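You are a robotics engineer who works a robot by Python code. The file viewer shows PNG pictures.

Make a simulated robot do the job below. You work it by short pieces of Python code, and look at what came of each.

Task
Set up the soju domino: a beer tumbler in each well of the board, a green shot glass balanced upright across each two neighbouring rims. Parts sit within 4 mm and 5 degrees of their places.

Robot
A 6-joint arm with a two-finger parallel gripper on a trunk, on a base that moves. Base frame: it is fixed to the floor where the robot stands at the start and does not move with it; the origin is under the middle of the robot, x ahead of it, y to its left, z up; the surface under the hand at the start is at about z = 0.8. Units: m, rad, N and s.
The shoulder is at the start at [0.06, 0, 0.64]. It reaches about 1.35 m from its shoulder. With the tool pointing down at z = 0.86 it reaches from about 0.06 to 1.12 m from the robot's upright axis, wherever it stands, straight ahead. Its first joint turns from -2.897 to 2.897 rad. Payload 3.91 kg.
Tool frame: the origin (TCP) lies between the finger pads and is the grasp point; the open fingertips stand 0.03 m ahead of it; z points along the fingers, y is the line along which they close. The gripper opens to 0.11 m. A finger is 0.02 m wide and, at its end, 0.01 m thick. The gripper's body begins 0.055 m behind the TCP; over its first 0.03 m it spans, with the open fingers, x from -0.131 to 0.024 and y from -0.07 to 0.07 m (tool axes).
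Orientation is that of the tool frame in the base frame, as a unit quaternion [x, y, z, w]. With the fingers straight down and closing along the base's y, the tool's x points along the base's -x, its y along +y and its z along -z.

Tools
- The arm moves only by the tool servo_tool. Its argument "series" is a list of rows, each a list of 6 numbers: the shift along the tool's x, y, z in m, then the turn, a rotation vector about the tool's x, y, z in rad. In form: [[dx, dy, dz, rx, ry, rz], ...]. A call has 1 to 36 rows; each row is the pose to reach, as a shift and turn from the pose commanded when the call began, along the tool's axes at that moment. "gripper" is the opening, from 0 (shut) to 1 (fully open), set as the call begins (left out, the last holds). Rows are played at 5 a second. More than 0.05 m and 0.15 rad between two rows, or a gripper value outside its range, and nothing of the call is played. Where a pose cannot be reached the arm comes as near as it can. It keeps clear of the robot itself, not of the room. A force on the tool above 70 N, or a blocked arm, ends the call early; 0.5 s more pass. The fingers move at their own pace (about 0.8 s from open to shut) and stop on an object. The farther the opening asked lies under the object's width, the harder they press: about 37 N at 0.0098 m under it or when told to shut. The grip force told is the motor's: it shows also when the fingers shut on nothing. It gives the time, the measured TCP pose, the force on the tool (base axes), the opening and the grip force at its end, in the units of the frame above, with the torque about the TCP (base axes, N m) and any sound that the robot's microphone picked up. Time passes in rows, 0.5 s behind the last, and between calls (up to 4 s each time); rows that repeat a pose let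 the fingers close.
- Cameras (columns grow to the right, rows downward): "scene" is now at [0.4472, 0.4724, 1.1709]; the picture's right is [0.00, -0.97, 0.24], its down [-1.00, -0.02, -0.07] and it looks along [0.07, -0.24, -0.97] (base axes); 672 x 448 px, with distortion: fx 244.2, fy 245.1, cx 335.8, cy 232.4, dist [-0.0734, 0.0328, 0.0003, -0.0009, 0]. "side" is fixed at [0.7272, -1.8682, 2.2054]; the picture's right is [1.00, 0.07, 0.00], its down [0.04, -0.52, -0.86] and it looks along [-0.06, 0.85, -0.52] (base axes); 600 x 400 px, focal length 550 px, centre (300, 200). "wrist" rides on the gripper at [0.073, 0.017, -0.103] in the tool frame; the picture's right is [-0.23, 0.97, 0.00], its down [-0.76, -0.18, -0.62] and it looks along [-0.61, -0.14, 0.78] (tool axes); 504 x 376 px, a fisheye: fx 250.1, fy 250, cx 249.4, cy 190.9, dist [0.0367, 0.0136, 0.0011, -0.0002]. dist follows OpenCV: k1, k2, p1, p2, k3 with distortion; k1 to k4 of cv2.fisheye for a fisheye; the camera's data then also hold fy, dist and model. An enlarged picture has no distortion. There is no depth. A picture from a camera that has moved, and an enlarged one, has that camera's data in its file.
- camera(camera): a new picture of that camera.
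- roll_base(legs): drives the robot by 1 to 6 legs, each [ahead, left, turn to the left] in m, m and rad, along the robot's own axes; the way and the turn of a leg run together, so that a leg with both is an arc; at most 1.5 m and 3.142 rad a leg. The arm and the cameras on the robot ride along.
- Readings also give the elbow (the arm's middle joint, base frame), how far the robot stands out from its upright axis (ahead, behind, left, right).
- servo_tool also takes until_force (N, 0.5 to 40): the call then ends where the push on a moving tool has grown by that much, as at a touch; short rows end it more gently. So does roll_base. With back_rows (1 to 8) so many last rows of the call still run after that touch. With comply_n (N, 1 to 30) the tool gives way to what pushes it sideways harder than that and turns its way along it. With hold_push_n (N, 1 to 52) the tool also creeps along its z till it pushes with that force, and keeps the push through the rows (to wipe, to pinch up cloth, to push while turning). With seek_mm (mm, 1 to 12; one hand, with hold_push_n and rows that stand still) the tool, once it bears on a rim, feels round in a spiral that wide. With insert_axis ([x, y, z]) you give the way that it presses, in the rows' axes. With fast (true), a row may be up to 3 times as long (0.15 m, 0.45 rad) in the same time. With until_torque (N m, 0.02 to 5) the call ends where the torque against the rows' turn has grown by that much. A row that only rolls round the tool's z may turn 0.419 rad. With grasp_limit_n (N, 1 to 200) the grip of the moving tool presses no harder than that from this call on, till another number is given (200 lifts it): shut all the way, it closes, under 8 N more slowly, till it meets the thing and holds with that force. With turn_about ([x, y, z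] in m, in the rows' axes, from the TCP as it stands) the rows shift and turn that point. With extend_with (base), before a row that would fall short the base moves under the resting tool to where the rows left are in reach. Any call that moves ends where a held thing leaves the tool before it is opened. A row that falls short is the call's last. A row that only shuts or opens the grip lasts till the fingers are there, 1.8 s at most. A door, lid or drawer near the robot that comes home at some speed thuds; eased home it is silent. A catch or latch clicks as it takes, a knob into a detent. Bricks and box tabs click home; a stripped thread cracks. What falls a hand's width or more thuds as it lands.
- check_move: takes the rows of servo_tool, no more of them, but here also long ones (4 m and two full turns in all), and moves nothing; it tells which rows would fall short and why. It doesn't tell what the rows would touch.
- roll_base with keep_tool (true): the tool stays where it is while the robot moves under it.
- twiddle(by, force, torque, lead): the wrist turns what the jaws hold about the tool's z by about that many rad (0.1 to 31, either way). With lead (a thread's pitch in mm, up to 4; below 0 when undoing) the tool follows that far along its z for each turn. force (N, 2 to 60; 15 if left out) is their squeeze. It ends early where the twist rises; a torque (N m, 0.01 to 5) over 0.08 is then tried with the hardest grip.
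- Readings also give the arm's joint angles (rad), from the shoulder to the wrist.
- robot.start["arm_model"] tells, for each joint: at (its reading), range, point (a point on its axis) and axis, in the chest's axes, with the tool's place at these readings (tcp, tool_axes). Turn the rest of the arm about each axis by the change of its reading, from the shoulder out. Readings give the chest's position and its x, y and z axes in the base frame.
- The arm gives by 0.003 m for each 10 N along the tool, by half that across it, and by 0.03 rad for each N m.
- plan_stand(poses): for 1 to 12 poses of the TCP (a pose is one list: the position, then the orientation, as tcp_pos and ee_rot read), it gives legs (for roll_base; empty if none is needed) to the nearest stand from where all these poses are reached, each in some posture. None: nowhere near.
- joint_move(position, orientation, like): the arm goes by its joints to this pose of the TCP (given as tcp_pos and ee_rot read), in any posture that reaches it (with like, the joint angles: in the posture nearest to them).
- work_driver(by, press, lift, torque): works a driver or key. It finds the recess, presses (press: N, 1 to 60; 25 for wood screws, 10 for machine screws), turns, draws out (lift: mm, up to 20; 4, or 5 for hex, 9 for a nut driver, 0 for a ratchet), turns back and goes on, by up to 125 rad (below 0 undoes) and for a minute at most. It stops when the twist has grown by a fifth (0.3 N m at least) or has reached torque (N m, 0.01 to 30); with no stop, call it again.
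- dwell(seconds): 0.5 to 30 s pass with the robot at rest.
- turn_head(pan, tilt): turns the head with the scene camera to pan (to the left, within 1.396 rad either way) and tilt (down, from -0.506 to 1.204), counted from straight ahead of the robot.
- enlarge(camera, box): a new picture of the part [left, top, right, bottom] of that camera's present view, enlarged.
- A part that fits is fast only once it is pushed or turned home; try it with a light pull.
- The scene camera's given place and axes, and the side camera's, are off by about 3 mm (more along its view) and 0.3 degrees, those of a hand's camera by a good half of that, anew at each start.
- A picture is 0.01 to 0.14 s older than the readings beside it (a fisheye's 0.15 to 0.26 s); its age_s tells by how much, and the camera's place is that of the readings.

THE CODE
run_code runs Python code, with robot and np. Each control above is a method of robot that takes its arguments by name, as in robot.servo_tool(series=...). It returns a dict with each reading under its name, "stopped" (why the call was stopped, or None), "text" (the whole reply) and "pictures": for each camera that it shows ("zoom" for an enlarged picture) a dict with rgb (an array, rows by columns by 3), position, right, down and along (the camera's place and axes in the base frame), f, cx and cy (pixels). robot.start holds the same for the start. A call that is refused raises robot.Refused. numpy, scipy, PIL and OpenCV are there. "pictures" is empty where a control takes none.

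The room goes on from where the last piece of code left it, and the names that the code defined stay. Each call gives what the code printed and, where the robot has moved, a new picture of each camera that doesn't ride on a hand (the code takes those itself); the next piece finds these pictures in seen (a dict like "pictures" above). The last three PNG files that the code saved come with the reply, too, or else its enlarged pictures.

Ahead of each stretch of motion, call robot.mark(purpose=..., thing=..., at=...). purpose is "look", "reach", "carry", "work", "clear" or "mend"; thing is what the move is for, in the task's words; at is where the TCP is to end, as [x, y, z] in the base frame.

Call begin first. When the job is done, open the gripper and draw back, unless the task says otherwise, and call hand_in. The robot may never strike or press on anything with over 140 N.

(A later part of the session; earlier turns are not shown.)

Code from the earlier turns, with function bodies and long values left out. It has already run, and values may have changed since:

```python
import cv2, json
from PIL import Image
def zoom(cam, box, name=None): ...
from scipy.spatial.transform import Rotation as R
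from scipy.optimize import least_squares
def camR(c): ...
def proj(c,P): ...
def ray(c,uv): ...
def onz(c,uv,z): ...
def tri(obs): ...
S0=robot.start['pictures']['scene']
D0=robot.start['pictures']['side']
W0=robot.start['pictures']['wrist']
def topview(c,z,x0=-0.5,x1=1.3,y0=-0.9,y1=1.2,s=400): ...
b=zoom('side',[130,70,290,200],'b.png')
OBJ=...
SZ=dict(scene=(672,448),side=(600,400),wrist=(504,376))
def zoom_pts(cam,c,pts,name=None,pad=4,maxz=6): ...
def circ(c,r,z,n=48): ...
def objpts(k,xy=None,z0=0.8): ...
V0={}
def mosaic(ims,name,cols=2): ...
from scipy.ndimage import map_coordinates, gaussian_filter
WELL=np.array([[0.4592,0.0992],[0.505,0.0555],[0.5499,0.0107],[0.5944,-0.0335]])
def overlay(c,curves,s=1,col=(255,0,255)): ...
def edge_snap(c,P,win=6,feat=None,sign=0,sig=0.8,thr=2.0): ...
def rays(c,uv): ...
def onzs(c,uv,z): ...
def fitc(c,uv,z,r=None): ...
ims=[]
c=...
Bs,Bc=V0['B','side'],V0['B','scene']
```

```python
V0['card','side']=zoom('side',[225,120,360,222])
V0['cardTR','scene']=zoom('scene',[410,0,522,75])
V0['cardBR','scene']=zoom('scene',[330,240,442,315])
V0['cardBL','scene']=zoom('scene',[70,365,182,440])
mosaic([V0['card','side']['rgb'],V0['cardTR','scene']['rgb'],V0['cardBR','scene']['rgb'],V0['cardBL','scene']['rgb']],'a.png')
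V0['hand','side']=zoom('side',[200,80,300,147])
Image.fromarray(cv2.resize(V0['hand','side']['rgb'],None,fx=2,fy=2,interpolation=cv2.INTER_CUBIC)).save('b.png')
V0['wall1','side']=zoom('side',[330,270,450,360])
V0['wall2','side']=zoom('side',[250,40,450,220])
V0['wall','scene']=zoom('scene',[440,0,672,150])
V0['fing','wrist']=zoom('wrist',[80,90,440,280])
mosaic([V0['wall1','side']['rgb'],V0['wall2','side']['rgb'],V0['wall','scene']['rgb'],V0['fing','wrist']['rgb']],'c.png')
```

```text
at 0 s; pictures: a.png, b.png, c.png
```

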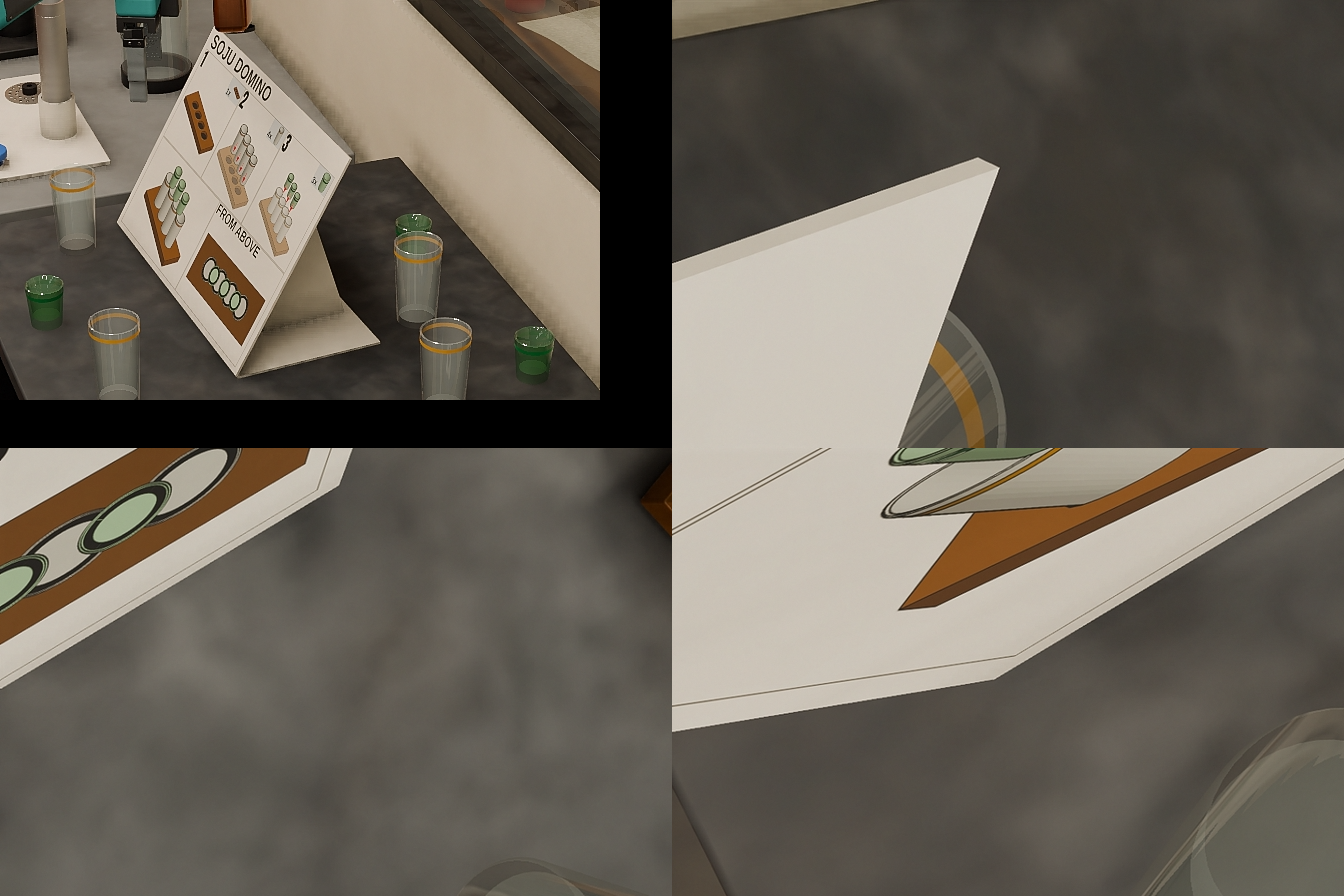

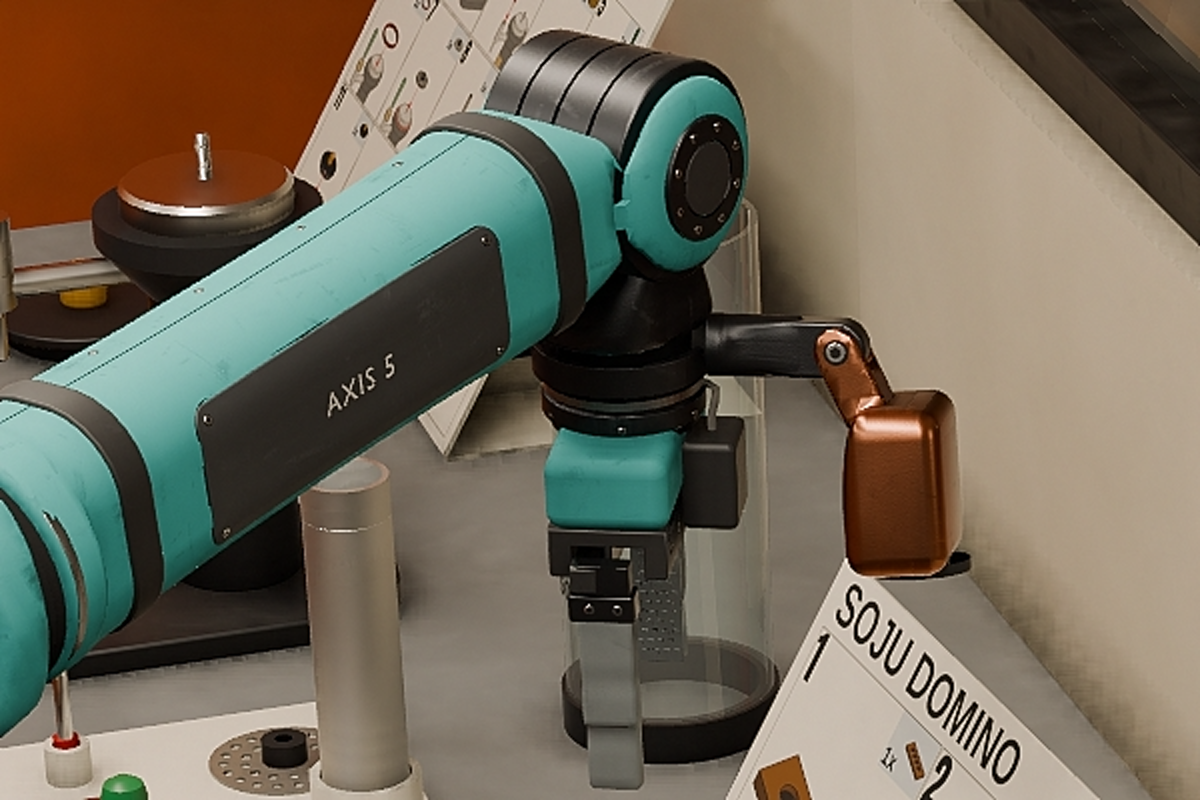

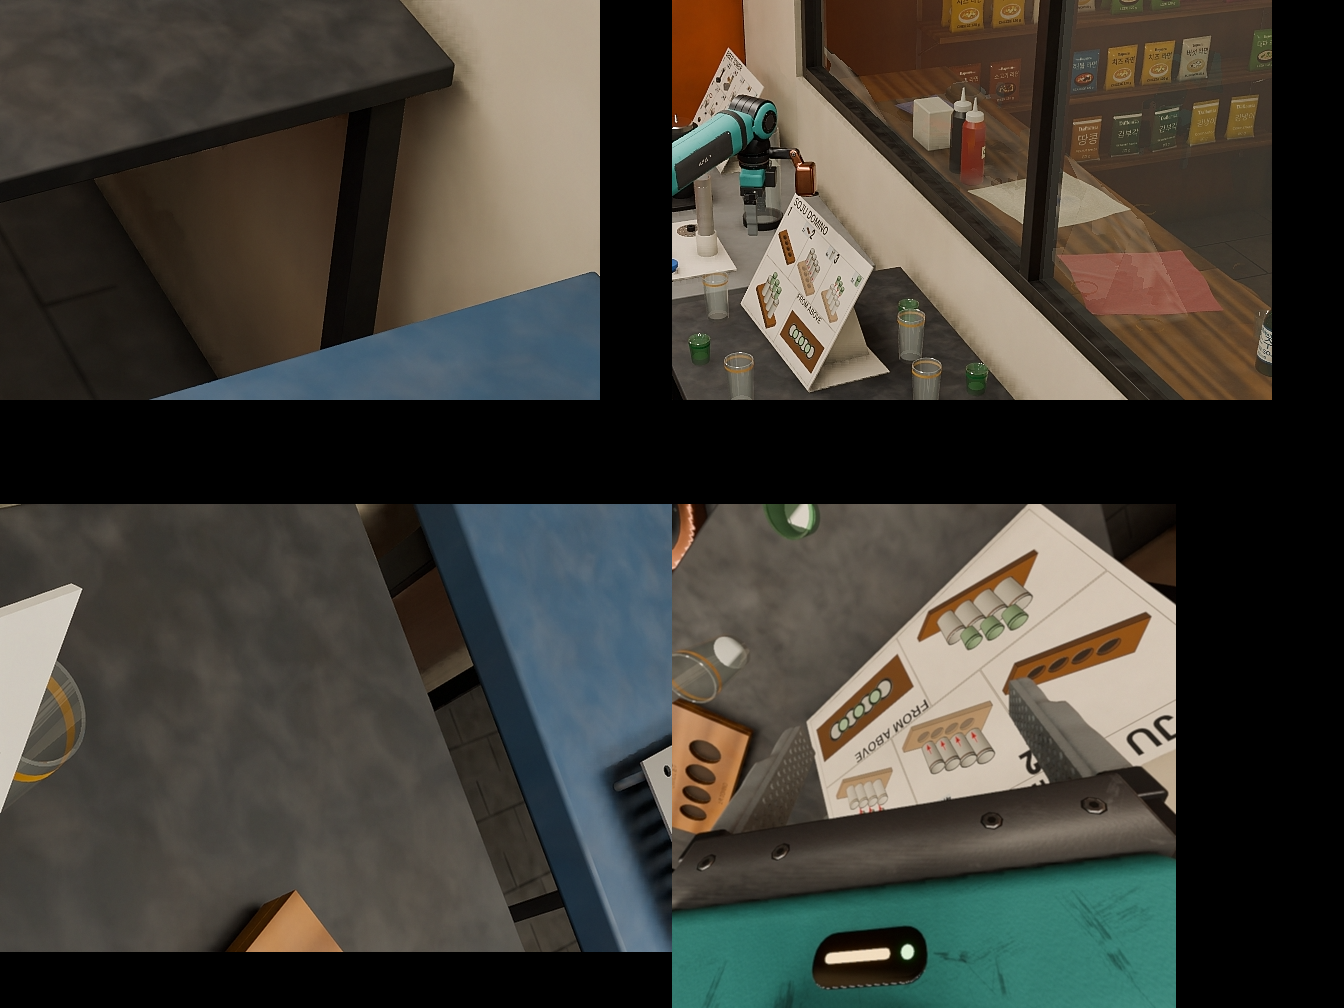

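```python
Cs=V0['card','side']
TR,e=tri([(Cs,(351,155)),(V0['cardTR','scene'],(998-672,168))]); print('TR',TR,e)
TRb=onz(V0['cardTR','scene'],(978-672,157),TR[2]-0.0015); print(TRb)
BR,e=tri([(Cs,(236,374)),(V0['cardBR','scene'],(339,487-448))]); print('BR',BR,e)
BL,e=tri([(Cs,(117,222)),(V0['cardBL','scene'],(996-672,679-448))]); print('BL',BL,e)
TL=TR+BL-BR; print('TL',TL,proj(Cs,TL))
print('foot',onz(Cs,(380,343),0.799),onz(Cs,(343,309),0.799))
for uv in [(95,182),(218,378)]: print('wall floor',onz(V0['wall1','side'],uv,0.0))
E1=onz(V0['wall1','side'],(453,66),0.797); E2=onz(Cs,(399,157),0.797); print('table back',E1,E2)
U=(E2-E1)/np.linalg.norm(E2-E1); N=np.array([U[1],-U[0],0]); print(U,N,E1@N,np.degrees(np.arctan2(N[1],N[0])))
for uv in [(95,182),(218,378)]: print('wall n',onz(V0['wall1','side'],uv,0.0)@N)
for c,uv in [(V0['G3','scene'],(0,590-448)),(V0['G3','scene'],(671,463-448)),(V0['G2','scene'],(0,30))]: print('edge n',onz(c,uv,0.797)@N)
def onn(c,uv,n):
    d=ray(c,uv); return c['position']+d*(n-c['position']@N)/(d@N)
for uv in [(798-672,77),(1135-672,399),(805-672,76),(1153-672,399)]: print('sill',onn(V0['wall2','side'],uv,0.935))
for k,v in OBJ.items(): print(k,np.r_[v,0]@N,np.r_[v,0]@U)
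for n_,p in dict(TR=TR,TL=TL,BR=BR,BL=BL).items(): print(n_,p@N,p@U)
AM=robot.start['arm_model']
def fk(q,chest=None,axes=None):
    chest=np.array(robot.start['chest position']) if chest is None else np.array(chest)
    Rc=np.eye(3) if axes is None else np.array(axes).T
    Rm=np.eye(3); t=np.zeros(3); fr=[]
    for i in range(7):
        ax=np.array(AM['axis'][i]); p=np.array(AM['point'][i])
        if np.linalg.norm(ax)>0:
            r=R.from_rotvec(ax/np.linalg.norm(ax)*(q[i]-AM['at'][i])).as_matrix()
            t=t+Rm@(p-r@p); Rm=Rm@r
        fr.append((Rc@Rm,Rc@t+chest))
    pts=np.array([f[0]@np.array(AM['point'][i])+f[1] for i,f in enumerate(fr)])
    return pts, fr[-1][0]@np.array(AM['tcp'])+fr[-1][1], fr[-1][0]@np.array(AM['tool_axes']).T, fr
pts,tcp,Rt,fr=fk(robot.start['joint angles']); print(pts,tcp)
H=V0['hand','side']
tcp0=np.array(robot.start['tcp_pos']); R0=R.from_quat(robot.start['ee_rot']).as_matrix()
def ring(p,ax,r,n=40):
    ax=ax/np.linalg.norm(ax); a=np.cross(ax,[0.3,0.1,1]); a/=np.linalg.norm(a); b=np.cross(ax,a); t=np.linspace(0,2*np.pi,n)[:,None]
    return p+r*(a*np.cos(t)+b*np.sin(t))
def boxpts(lo,hi,n=8):
    out=[]
    for ax in range(3):
        o=[i for i in range(3) if i!=ax]
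        for a in(lo,hi):
            for b in (lo,hi):
                for s in np.linspace(lo[ax],hi[ax],n):
                    p=np.zeros(3); p[ax]=s; p[o[0]]=a[o[0]]; p[o[1]]=b[o[1]]; out.append(p)
    return np.array(out)
off=tcp0-tcp
fa=pts[5]-pts[4]; fa/=np.linalg.norm(fa); a5=np.array(AM['axis'][5])
cur=[ring(pts[5]+off-fa*d,fa,0.045) for d in (0.08,0.18,0.28)]+[ring(pts[5]+off+a5*s,a5,0.042) for s in(-0.05,0.05)]
cur+=[boxpts([-0.024,-0.07,-0.085],[0.024,0.07,-0.055])@R0.T+tcp0, boxpts([-0.01,-0.065,0],[0.01,-0.055,0.03],4)@R0.T+tcp0, [S0['position']],[W0['position']]]
Image.fromarray(overlay(H,[np.array(c) for c in cur],2)).save('a.png')
```

```text
TR [0.5826 0.3659 1.0623] [0.003480934379783129, 0.003480934379783372]
[0.58   0.3676 1.0608]
BR [0.4523 0.2934 0.8023] [0.0007129176540551246, 0.0007129176540552623]
BL [0.2511 0.6571 0.8026] [0.0005815003100635448, 0.0005815003100635438]
TL [0.3813 0.7295 1.0626] [[214.3404  25.4002]]
foot [0.6214 0.3818 0.799 ] [0.5703 0.4593 0.799 ]
wall floor [0.8027 0.5403 0.    ]
wall floor [0.9507 0.2132 0.    ]
table back [ 1.091  -0.1571  0.797 ] [0.6209 0.8895 0.797 ]
[-0.4097  0.9122  0.    ] [0.9122 0.4097 0.    ] 0.930870778260425 24.186935124045227
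wall n 0.9535781537709719
wall n 0.9545678493263138
edge n 0.9279221135734004
edge n 0.9272876863770068
edge n 0.9285928106906602
sill [0.2729 1.6744 1.0217]
sill [ 1.0647 -0.0884  1.0584]
sill [0.3021 1.6095 1.047 ]
sill [ 1.0854 -0.1345  1.0896]
T1 0.3907424482492301 0.08650051523660275
T2 0.7861157880932352 0.13693782425083195
T3 0.7387603734246596 -0.062464795344717154
T4 0.43484279712156176 0.45804884214622377
G1 0.3515236587186045 0.28718655497966133
G2 0.8387895204903684 0.2761801953716772
G3 0.869051644361979 -0.03109307691014577
TR 0.68133540561892 0.0950567937885584
TL 0.646765412196249 0.509245051991276
BR 0.5328144015039676 0.08235743704625649
BL 0.49824440808129655 0.4965456952489741
[[ 0.0606 -0.0006  0.49  ]
 [ 0.0603 -0.0008  0.64  ]
 [ 0.0562 -0.008   0.8177]
 [ 0.0689  0.0158  1.2343]
 [ 0.1503  0.1647  1.2977]
 [ 0.3281  0.4895  1.3346]
 [ 0.3283  0.4896  1.2646]] [0.3285 0.4899 1.1296]
at 0 s; pictures: a.png
```

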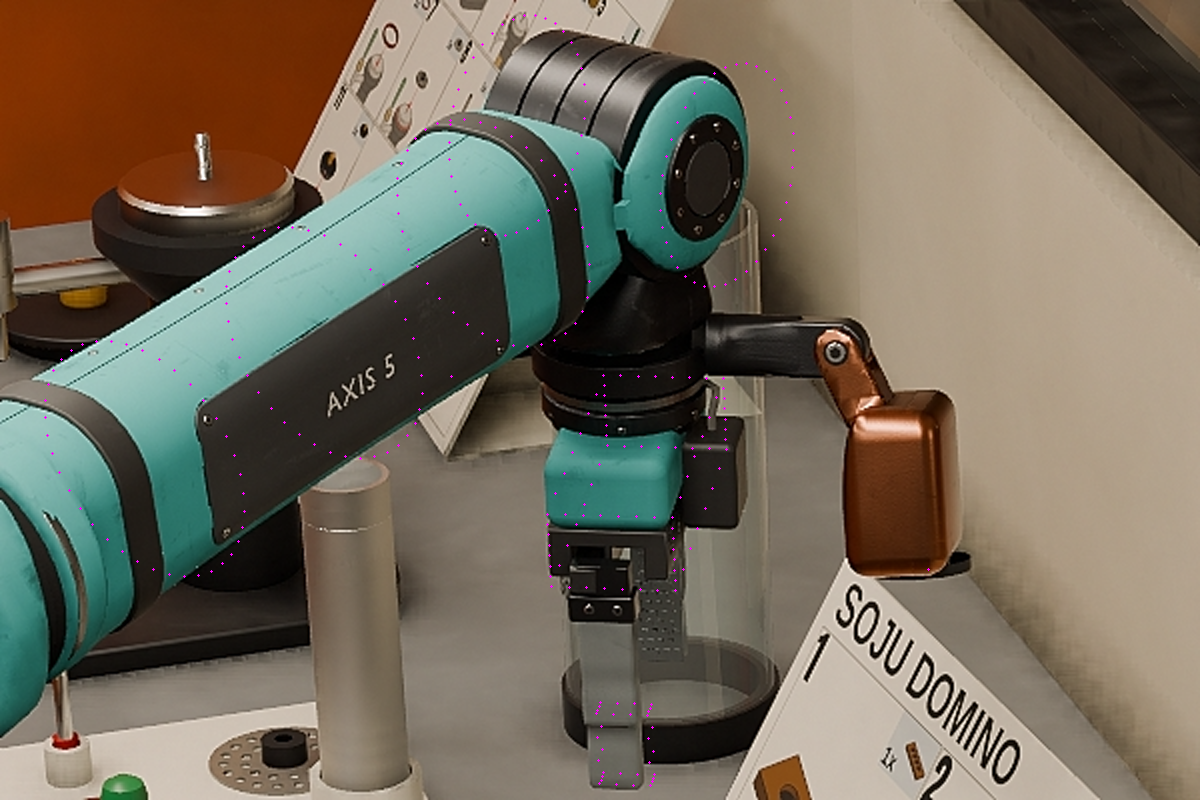

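```python
ZT=0.797
def nu(n,u,z=0): return N*n+U*u+np.array([0,0,z])
def toolR(yaw,tilt=0.):
    """yaw: base direction (rad) of tool +x; fingers down; tilt about tool y (+: fingers point toward +x)"""
    x=np.array([np.cos(yaw),np.sin(yaw),0]); z=np.array([0,0,-1.]); y=np.cross(z,x)
    return np.c_[x,y,z]@R.from_rotvec([0,tilt,0]).as_matrix()
IDX=[0,1,3,4,5,6]
def ik(p,Rt,q0,chest=None,axes=None):
    q=np.array(q0,float)
    for it in range(60):
        pts,t,Rm,fr=fk(q,chest,axes)
        e=np.r_[p-t,R.from_matrix(Rt@Rm.T).as_rotvec()]
        if np.linalg.norm(e)<1e-5: break
        J=np.array([np.r_[np.cross(fr[i][0]@AM['axis'][i],t-pts[i]),fr[i][0]@AM['axis'][i]] for i in IDX]).T
        dq=np.linalg.solve(J.T@J+1e-6*np.eye(6),J.T@e); q[IDX]+=dq*min(1,0.3/np.abs(dq).max())
    return q,np.linalg.norm(e)
def segd(P,a,b):
    d=b-a; t=np.clip((P-a)@d/(d@d),0,1); return np.linalg.norm(P-a-t[:,None]*d,axis=1)
def boxd(P,lo,hi): return np.linalg.norm(np.maximum(np.maximum(np.array(lo)-P,P-np.array(hi)),0),axis=1)
g=np.linspace(0,1,43); h=np.linspace(0,1,21)
CARD=np.array([BR+(BL-BR)*a+(TR+[0.002,0.001,0.002]-BR)*b for a in g for b in h])
EDGE=np.array([nu(0.292,u,z) for u in np.linspace(-0.57,1.2,120) for z in(0.765,0.8)])
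HB=dict(body=([-0.026,-0.073,-0.115],[0.026,0.073,-0.055]),box=([-0.052,-0.035,-0.115],[-0.024,0.035,-0.065]),head=([-0.135,-0.05,-0.16],[-0.085,0.05,-0.04]),
        flange=([-0.038,-0.038,-0.2],[0.038,0.038,-0.115]),cam=([0.058,0.002,-0.118],[0.088,0.032,-0.088]),fing=([-0.011,-0.055,-0.055],[0.011,0.055,0.03]))
def clear(q,chest=None,axes=None):
    pts,t,Rm,fr=fk(q,chest,axes); a5=fr[5][0]@AM['axis'][5]
    o={}
    o['fore-card']=min(segd(CARD,pts[4],pts[5]).min()-0.046,segd(CARD,pts[3],pts[4]).min()-0.06)
    Pt=(CARD-t)@Rm
    o['hand-card']=min(boxd(Pt,*b).min() for b in HB.values())
    o['upper-table']=segd(EDGE,pts[1],pts[3]).min()-0.065
    C=np.vstack([boxpts(*b,2) for b in HB.values()])@Rm.T+t
    o['wall']=0.949-max((C@N).max(),pts[5]@N+0.05)
    return o
q0=np.array(robot.start['joint angles']); aN=np.arctan2(N[1],N[0])
for sn in (0.055,0.12,0.15,0.18):
  for su in (-0.2,-0.025,0.1,0.2,0.3):
    ch=nu(sn,su,0.6394); out=[]
    for tl in (0,-0.15):
        Rt=toolR(aN+np.pi/2*(tl==0),tl)
        q,e=ik(np.r_[OBJ['G2'],0.86],Rt,q0,ch); o=clear(q,ch); out+=[o['fore-card'],o['upper-table']]
    q,e=ik(np.r_[OBJ['T2'],0.90],toolR(aN+np.pi/2),q0,ch); o=clear(q,ch); out+=[o['fore-card'],o['hand-card']]
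    q,e=ik(np.r_[OBJ['G3'],0.86],toolR(aN+0.7),q0,ch); o=clear(q,ch); out+=[o['fore-card'],o['upper-table'],o['wall']]
    q,e=ik(np.r_[OBJ['T3'],0.9],toolR(aN+1.57),q0,ch); o=clear(q,ch); out+=[o['fore-card']]
    print(sn,su,np.round(out,3))
```

```text
0.055 -0.2 [-0.016  0.042 -0.021  0.026  0.017  0.051  0.12   0.067 -0.008  0.126]
0.055 -0.025 [-0.002  0.068 -0.002  0.054  0.02   0.051  0.089  0.072 -0.008  0.119]
0.055 0.1 [ 0.002  0.079  0.004  0.066  0.021  0.051  0.063  0.069 -0.008  0.109]
0.055 0.2 [ 0.004  0.084  0.006  0.071  0.021  0.051  0.042  0.062 -0.008  0.098]
0.055 0.3 [ 0.004  0.085  0.007  0.072  0.021  0.051  0.02   0.051 -0.008  0.087]
0.12 -0.2 [-0.003  0.013 -0.003  0.002  0.022  0.051  0.125  0.034 -0.008  0.126]
0.12 -0.025 [ 0.007  0.034  0.01   0.023  0.023  0.051  0.092  0.038 -0.008  0.119]
0.12 0.1 [ 0.01   0.043  0.014  0.033  0.024  0.051  0.066  0.035 -0.008  0.108]
0.12 0.2 [ 0.011  0.048  0.016  0.037  0.024  0.051  0.046  0.03  -0.008  0.097]
0.12 0.3 [ 0.011  0.049  0.017  0.038  0.024  0.051  0.026  0.021 -0.008  0.085]
0.15 -0.2 [ 0.002 -0.004  0.003 -0.014  0.023  0.051  0.127  0.016 -0.008  0.126]
0.15 -0.025 [ 0.011  0.015  0.015  0.006  0.024  0.051  0.094  0.02  -0.008  0.119]
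0.15 0.1 [ 0.013  0.024  0.018  0.015  0.025  0.051  0.068  0.017 -0.008  0.107]
0.15 0.2 [ 0.014  0.029  0.019  0.019  0.025  0.051  0.047  0.012 -0.008  0.096]
0.15 0.3 [ 0.014  0.03   0.02   0.02   0.025  0.051  0.028  0.003 -0.008  0.084]
0.18 -0.2 [ 0.007 -0.022  0.009 -0.031  0.025  0.051  0.129 -0.004 -0.008  0.126]
0.18 -0.025 [ 0.014 -0.004  0.019 -0.013  0.025  0.051  0.095  0.001 -0.008  0.119]
0.18 0.1 [ 0.015  0.004  0.022 -0.005  0.025  0.051  0.069 -0.002 -0.008  0.107]
0.18 0.2 [ 0.016  0.009  0.022 -0.     0.026  0.051  0.048 -0.007 -0.008  0.095]
0.18 0.3 [ 0.016  0.01   0.023  0.001  0.026  0.051  0.03  -0.015 -0.008  0.083]
at 0 s; pictures: none, as the robot has not moved
```

```python
res=[]
for sn in (0.02,0.055):
  for su in (-0.025,-0.2,-0.3,-0.4,-0.5):
    ch=nu(sn,su,0.6394)
    for tl in (30,40,50,60):
        best=None
        for yw in (75,90,100):
            Rt=toolR(aN+np.radians(yw),np.radians(tl))
            p=np.r_[OBJ['G2'],0.842]-Rt[:,2]*0.01
            q,e=ik(p,Rt,[-0.9,0.6,0,1.0,0,1.3,-1.5],ch); o=clear(q,ch)
            if e<1e-3 and (best is None or min(o.values())>best[0]): best=(min(o.values()),yw,o,q)
        if best: print(sn,su,tl,best[1],{k:round(v,3) for k,v in best[2].items()},np.round(best[3],2))
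    q,e=ik(np.r_[OBJ['T2'],0.895],toolR(aN+np.pi/2),q0,ch); print('   T2',{k:round(v,3) for k,v in clear(q,ch).items()})
```

```text
p.float64(0.054), 'upper-table': np.float64(0.122), 'wall': np.float64(0.09)}
0.02 -0.2 30 90 {'fore-card': np.float64(-0.039), 'hand-card': np.float64(0.128), 'upper-table': np.float64(0.07), 'wall': np.float64(0.037)} [-0.84  0.57  0.    1.25  0.52  1.15 -4.46]
0.02 -0.2 40 100 {'fore-card': np.float64(-0.019), 'hand-card': np.float64(0.144), 'upper-table': np.float64(0.06), 'wall': np.float64(0.021)} [-0.81  0.6   0.    1.24  0.73  1.24 -4.73]
0.02 -0.2 50 100 {'fore-card': np.float64(0.003), 'hand-card': np.float64(0.152), 'upper-table': np.float64(0.058), 'wall': np.float64(0.019)} [-0.78  0.6   0.    1.29  0.92  1.24 -4.85]
0.02 -0.2 60 100 {'fore-card': np.float64(0.022), 'hand-card': np.float64(0.16), 'upper-table': np.float64(0.055), 'wall': np.float64(0.017)} [-0.75  0.61  0.    1.33  1.12  1.26 -4.96]
   T2 {'fore-card': np.float64(0.01), 'hand-card': np.float64(0.054), 'upper-table': np.float64(0.105), 'wall': np.float64(0.09)}
0.02 -0.3 30 100 {'fore-card': np.float64(-0.025), 'hand-card': np.float64(0.138), 'upper-table': np.float64(0.041), 'wall': np.float64(0.024)} [-0.93  0.7   0.    1.03  0.52  1.27 -4.5 ]
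0.02 -0.3 40 100 {'fore-card': np.float64(0.0), 'hand-card': np.float64(0.144), 'upper-table': np.float64(0.043), 'wall': np.float64(0.021)} [-0.9   0.68  0.    1.1   0.71  1.22 -4.61]
0.02 -0.3 50 100 {'fore-card': np.float64(0.024), 'hand-card': np.float64(0.152), 'upper-table': np.float64(0.043), 'wall': np.float64(0.019)} [-0.88  0.67  0.    1.16  0.92  1.19 -4.74]
0.02 -0.3 60 90 {'fore-card': np.float64(0.035), 'hand-card': np.float64(0.145), 'upper-table': np.float64(0.058), 'wall': np.float64(0.037)} [-0.87  0.62  0.    1.31  1.16  1.02 -4.83]
   T2 {'fore-card': np.float64(0.007), 'hand-card': np.float64(0.054), 'upper-table': np.float64(0.089), 'wall': np.float64(0.09)}
0.02 -0.4 30 100 {'fore-card': np.float64(-0.004), 'hand-card': np.float64(0.138), 'upper-table': np.float64(0.009), 'wall': np.float64(0.024)} [-1.02  0.82  0.    0.8   0.49  1.32 -4.37]
0.02 -0.4 40 100 {'fore-card': np.float64(0.02), 'hand-card': np.float64(0.144), 'upper-table': np.float64(0.016), 'wall': np.float64(0.021)} [-0.99  0.79  0.    0.9   0.68  1.23 -4.48]
0.02 -0.4 50 90 {'fore-card': np.float64(0.032), 'hand-card': np.float64(0.134), 'upper-table': np.float64(0.038), 'wall': np.float64(0.037)} [-0.98  0.72  0.    1.08  0.88  1.   -4.52]
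0.02 -0.4 60 90 {'fore-card': np.float64(0.052), 'hand-card': np.float64(0.145), 'upper-table': np.float64(0.04), 'wall': np.float64(0.037)} [-0.96  0.7   0.    1.16  1.13  0.97 -4.72]
   T2 {'fore-card': np.float64(0.003), 'hand-card': np.float64(0.054), 'upper-table': np.float64(0.066), 'wall': np.float64(0.09)}
0.02 -0.5 30 75 {'fore-card': np.float64(-0.011), 'hand-card': np.float64(0.105), 'upper-table': np.float64(-0.004), 'wall': np.float64(0.042)} [-1.13  0.9   0.    0.65  0.32  1.16 -3.81]
0.02 -0.5 40 75 {'fore-card': np.float64(0.005), 'hand-card': np.float64(0.105), 'upper-table': np.float64(0.02), 'wall': np.float64(0.045)} [-1.11  0.82  0.    0.84  0.48  0.94 -3.94]
0.02 -0.5 50 75 {'fore-card': np.float64(0.023), 'hand-card': np.float64(0.105), 'upper-table': np.float64(0.033), 'wall': np.float64(0.048)} [-1.09  0.77  0.    0.98  0.72  0.77 -4.15]
0.02 -0.5 60 75 {'fore-card': np.float64(0.041), 'hand-card': np.float64(0.111), 'upper-table': np.float64(0.04), 'wall': np.float64(0.051)} [-1.08  0.75  0.    1.09  1.04  0.65 -4.44]
   T2 {'fore-card': np.float64(-0.001), 'hand-card': np.float64(0.054), 'upper-table': np.float64(0.03), 'wall': np.float64(0.09)}
0.055 -0.025 30 100 {'fore-card': np.float64(-0.023), 'hand-card': np.float64(0.138), 'upper-table': np.float64(0.067), 'wall': np.float64(0.024)} [-0.66  0.44  0.    1.45  0.55  1.26 -4.82]
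0.055 -0.025 40 100 {'fore-card': np.float64(-0.036), 'hand-card': np.float64(0.144), 'upper-table': np.float64(0.064), 'wall': np.float64(0.021)} [-0.62  0.45  0.    1.48  0.73  1.28 -4.93]
0.055 -0.025 50 100 {'fore-card': np.float64(-0.032), 'hand-card': np.float64(0.152), 'upper-table': np.float64(0.06), 'wall': np.float64(0.019)} [-0.59  0.46  0.    1.51  0.91  1.32 -5.03]
0.055 -0.025 60 100 {'fore-card': np.float64(-0.015), 'hand-card': np.float64(0.16), 'upper-table': np.float64(0.055), 'wall': np.float64(0.017)} [-0.57  0.48  0.    1.54  1.08  1.38 -5.12]
   T2 {'fore-card': np.float64(0.016), 'hand-card': np.float64(0.054), 'upper-table': np.float64(0.104), 'wall': np.float64(0.09)}
0.055 -0.2 30 100 {'fore-card': np.float64(-0.031), 'hand-card': np.float64(0.138), 'upper-table': np.float64(0.049), 'wall': np.float64(0.024)} [-0.85  0.54  0.    1.29  0.54  1.22 -4.62]
0.055 -0.2 40 100 {'fore-card': np.float64(-0.018), 'hand-card': np.float64(0.144), 'upper-table': np.float64(0.048), 'wall': np.float64(0.021)} [-0.82  0.54  0.    1.34  0.74  1.2  -4.75]
0.055 -0.2 50 100 {'fore-card': np.float64(0.005), 'hand-card': np.float64(0.152), 'upper-table': np.float64(0.046), 'wall': np.float64(0.019)} [-0.79  0.54  0.    1.39  0.94  1.2  -4.87]
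0.055 -0.2 60 90 {'fore-card': np.float64(0.018), 'hand-card': np.float64(0.145), 'upper-table': np.float64(0.056), 'wall': np.float64(0.037)} [-0.78  0.5   0.    1.51  1.19  1.07 -4.96]
   T2 {'fore-card': np.float64(0.013), 'hand-card': np.float64(0.054), 'upper-table': np.float64(0.088), 'wall': np.float64(0.09)}
0.055 -0.3 30 100 {'fore-card': np.float64(-0.023), 'hand-card': np.float64(0.138), 'upper-table': np.float64(0.032), 'wall': np.float64(0.024)} [-0.95  0.63  0.    1.14  0.52  1.22 -4.5 ]
0.055 -0.3 40 100 {'fore-card': np.float64(0.002), 'hand-card': np.float64(0.144), 'upper-table': np.float64(0.033), 'wall': np.float64(0.021)} [-0.92  0.62  0.    1.21  0.72  1.17 -4.63]
0.055 -0.3 50 100 {'fore-card': np.float64(0.025), 'hand-card': np.float64(0.152), 'upper-table': np.float64(0.033), 'wall': np.float64(0.019)} [-0.89  0.61  0.    1.26  0.93  1.15 -4.77]
0.055 -0.3 60 90 {'fore-card': np.float64(0.037), 'hand-card': np.float64(0.145), 'upper-table': np.float64(0.045), 'wall': np.float64(0.037)} [-0.88  0.56  0.    1.41  1.19  0.99 -4.87]
   T2 {'fore-card': np.float64(0.011), 'hand-card': np.float64(0.054), 'upper-table': np.float64(0.074), 'wall': np.float64(0.09)}
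0.055 -0.4 30 100 {'fore-card': np.float64(-0.004), 'hand-card': np.float64(0.138), 'upper-table': np.float64(0.008), 'wall': np.float64(0.024)} [-1.04  0.75  0.    0.94  0.5   1.26 -4.38]
0.055 -0.4 40 100 {'fore-card': np.float64(0.021), 'hand-card': np.float64(0.144), 'upper-table': np.float64(0.013), 'wall': np.float64(0.021)} [-1.01  0.72  0.    1.02  0.69  1.17 -4.5 ]
0.055 -0.4 50 90 {'fore-card': np.float64(0.034), 'hand-card': np.float64(0.134), 'upper-table': np.float64(0.029), 'wall': np.float64(0.037)} [-1.    0.66  0.    1.19  0.9   0.96 -4.55]
0.055 -0.4 60 90 {'fore-card': np.float64(0.053), 'hand-card': np.float64(0.145), 'upper-table': np.float64(0.03), 'wall': np.float64(0.037)} [-0.98  0.65  0.    1.26  1.16  0.93 -4.76]
   T2 {'fore-card': np.float64(0.008), 'hand-card': np.float64(0.054), 'upper-table': np.float64(0.055), 'wall': np.float64(0.09)}
0.055 -0.5 30 75 {'fore-card': np.float64(-0.011), 'hand-card': np.float64(0.105), 'upper-table': np.float64(0.0), 'wall': np.float64(0.042)} [-1.15  0.82  0.    0.81  0.32  1.09 -3.81]
0.055 -0.5 40 75 {'fore-card': np.float64(0.006), 'hand-card': np.float64(0.105), 'upper-table': np.float64(0.016), 'wall': np.float64(0.045)} [-1.13  0.76  0.    0.96  0.49  0.88 -3.95]
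0.055 -0.5 50 75 {'fore-card': np.float64(0.024), 'hand-card': np.float64(0.105), 'upper-table': np.float64(0.025), 'wall': np.float64(0.048)} [-1.12  0.71  0.    1.09  0.74  0.72 -4.17]
0.055 -0.5 60 75 {'fore-card': np.float64(0.042), 'hand-card': np.float64(0.111), 'upper-table': np.float64(0.03), 'wall': np.float64(0.051)} [-1.1   0.69  0.    1.19  1.09  0.61 -4.49]
   T2 {'fore-card': np.float64(0.005), 'hand-card': np.float64(0.054), 'upper-table': np.float64(0.027), 'wall': np.float64(0.09)}
at 0 s; pictures: none, as the robot has not moved
```

```python
robot.mark(purpose='look',thing='beer tumbler',at=list(robot.start['tcp_pos']))
r=robot.turn_head(pan=0.0,tilt=0.62)
print(r['text'])
S1=robot.camera(camera='scene')['pictures']['scene']
print({k:v for k,v in S1.items() if k!='rgb'})
LAST=r
```

```text
time: 1.4
tcp_pos: [0.3318, 0.4929, 1.1256]
ee_rot: [0.001, 1.0, -0.001, 0.0]
wrist_force: [0.3, -0.2, -0.4]
torque: [-0.01, 0.01, 0.03]
finger_gap: 0.1104
grip_force: 0.1
joint angles: [-1.07, -0.044, 0.0, 1.518, 0.0, 1.667, 1.07]
elbow: [0.0698, 0.0179, 1.2337]
robot x, y, heading: [-0.0029, -0.0012, -0.002]
stands out: [0.441, 0.305, 0.564, 0.305]
chest position: [0.0615, 0.0002, 0.6394]
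chest axes: [[1.0, 0.0, -0.0018], [0.0, 1.0, -0.0016], [0.0018, 0.0016, 1.0]]
head pan, tilt: [-0.03, 0.531]
cut short: leg 1
{'position': array([0.3922, 0.491 , 1.1657]), 'right': array([-0.0001, -0.9995,  0.0322]), 'down': array([-0.8618,  0.0164,  0.507 ]), 'along': array([-0.5073, -0.0277, -0.8613]), 'f': 244.2, 'cx': 335.8, 'cy': 232.4, 'fy': 245.1, 'dist': array([-0.0734,  0.0328,  0.0003, -0.0009,  0.    ]), 'model': 'radial', 'age_s': 0.109}
at 1 s; pictures: scene, side
```

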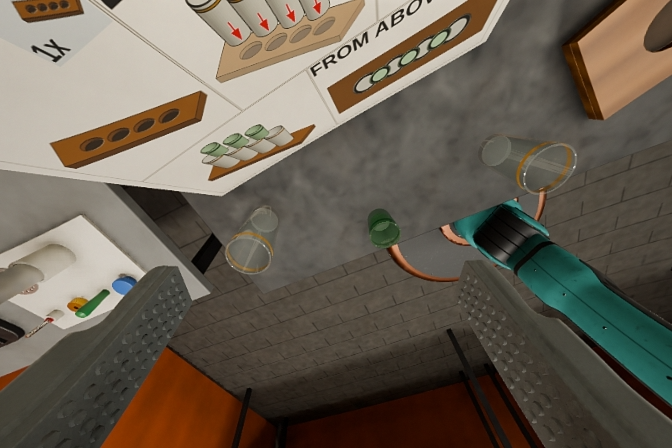

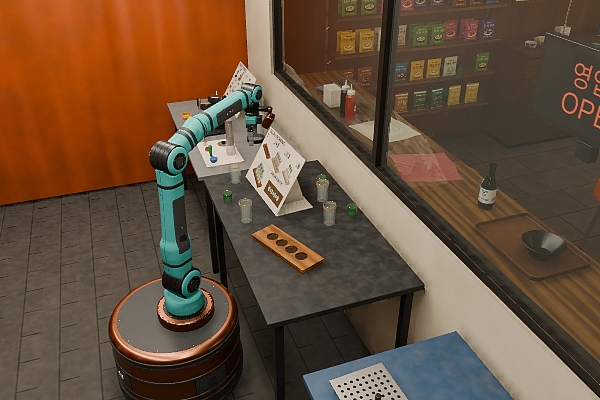

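```python
print(r['stopped'])
H1=zoom('side',[205,85,305,152])
Image.fromarray(cv2.resize(H1['rgb'],None,fx=2,fy=2,interpolation=cv2.INTER_CUBIC)).save('a.png')
for i in range(3):
    s=robot.camera(camera='scene'); print(s['pictures']['scene']['position'],s['pictures']['scene']['along'], s['text'])
```

```text
None
[0.3922 0.491  1.1657] [-0.5073 -0.0277 -0.8613] taken
[0.3922 0.491  1.1657] [-0.5073 -0.0277 -0.8613] taken
[0.3922 0.491  1.1657] [-0.5073 -0.0277 -0.8613] taken
at 1 s; pictures: a.png
```

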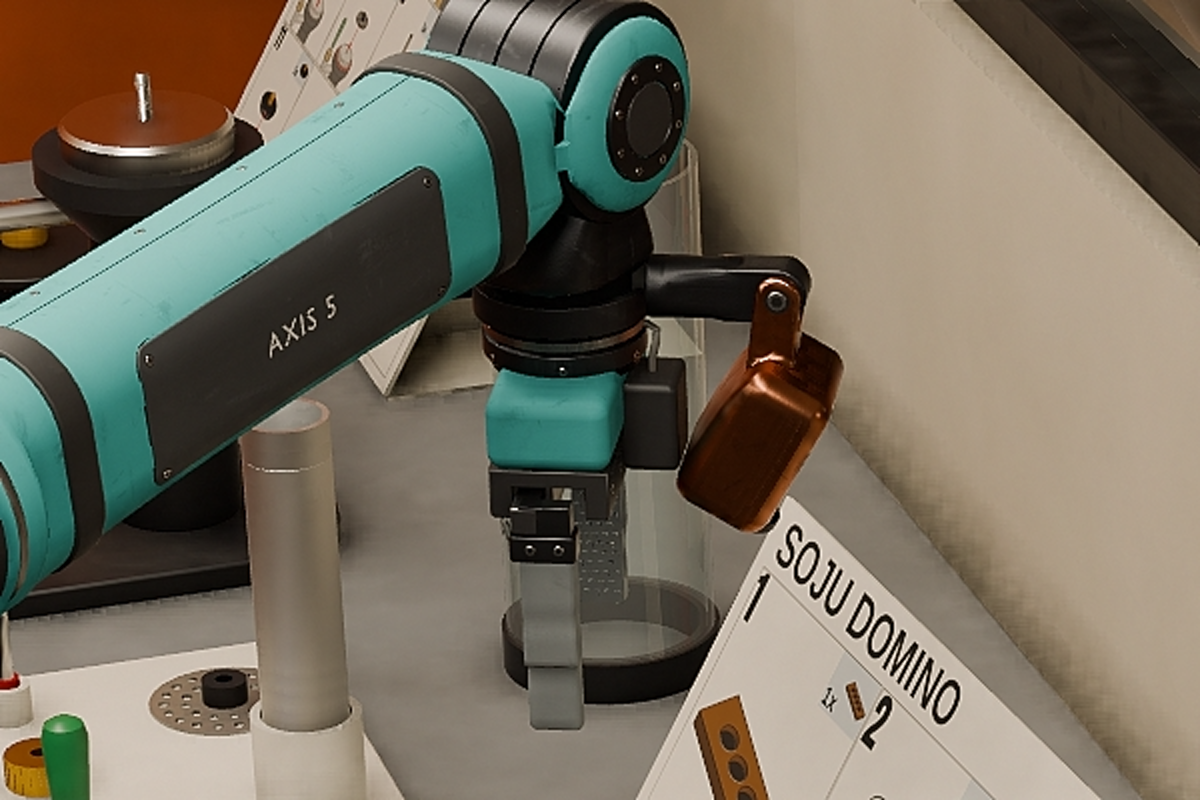

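```python
HB['head']=([-0.112,-0.05,-0.16],[-0.035,0.05,-0.03])
V1={k:zoom_pts('scene',S1,objpts(k,z0=0.796),pad=6) for k in ['T1','T4','G1']}
V0['T1','wrist']=zoom_pts('wrist',W0,objpts('T1',z0=0.796),pad=6)
def orange(c):
    im=cv2.GaussianBlur(c['rgb'],(0,0),0.7).astype(float)
    return (im[...,0]-im[...,2])/(im[...,0]+im[...,2]+1),im
def band_px(c,xy,z,r=0.0292,tol=0.006,thr=0.25):
    o,im=orange(c); gr=im[...,1]/(im[...,0]+1)
    m=(o>thr)&(gr>0.6)&(gr<0.86)&(im[...,0]>60)
    v,u=np.nonzero(m); uv=np.c_[u,v].astype(float)
    P=onzs(c,uv,z); k=np.abs(np.linalg.norm(P[:,:2]-xy,axis=1)-r)<tol
    return uv[k]
V1['fL']=zoom('scene',[110,245,222,320]); V1['fR']=zoom('scene',[430,240,542,315])
mosaic([V1[k]['rgb'] for k in ['T1','T4','G1']]+[V0['T1','wrist']['rgb']],'a.png')
tcp0=np.array(r['tcp_pos'])
tips=np.array([[x,s*y,0.03] for x in(-0.01,0.01) for s in(-1,1) for y in (0.0552,0.0652)])@R0.T+tcp0
V1['wL']=zoom('wrist',[115,130,199,193]); V1['wR']=zoom('wrist',[310,100,394,163])
mosaic([overlay(V1[k],[tips]) for k in ['fL','fR','wL','wR']],'b.png')
```

```text
at 1 s; pictures: a.png, b.png
```

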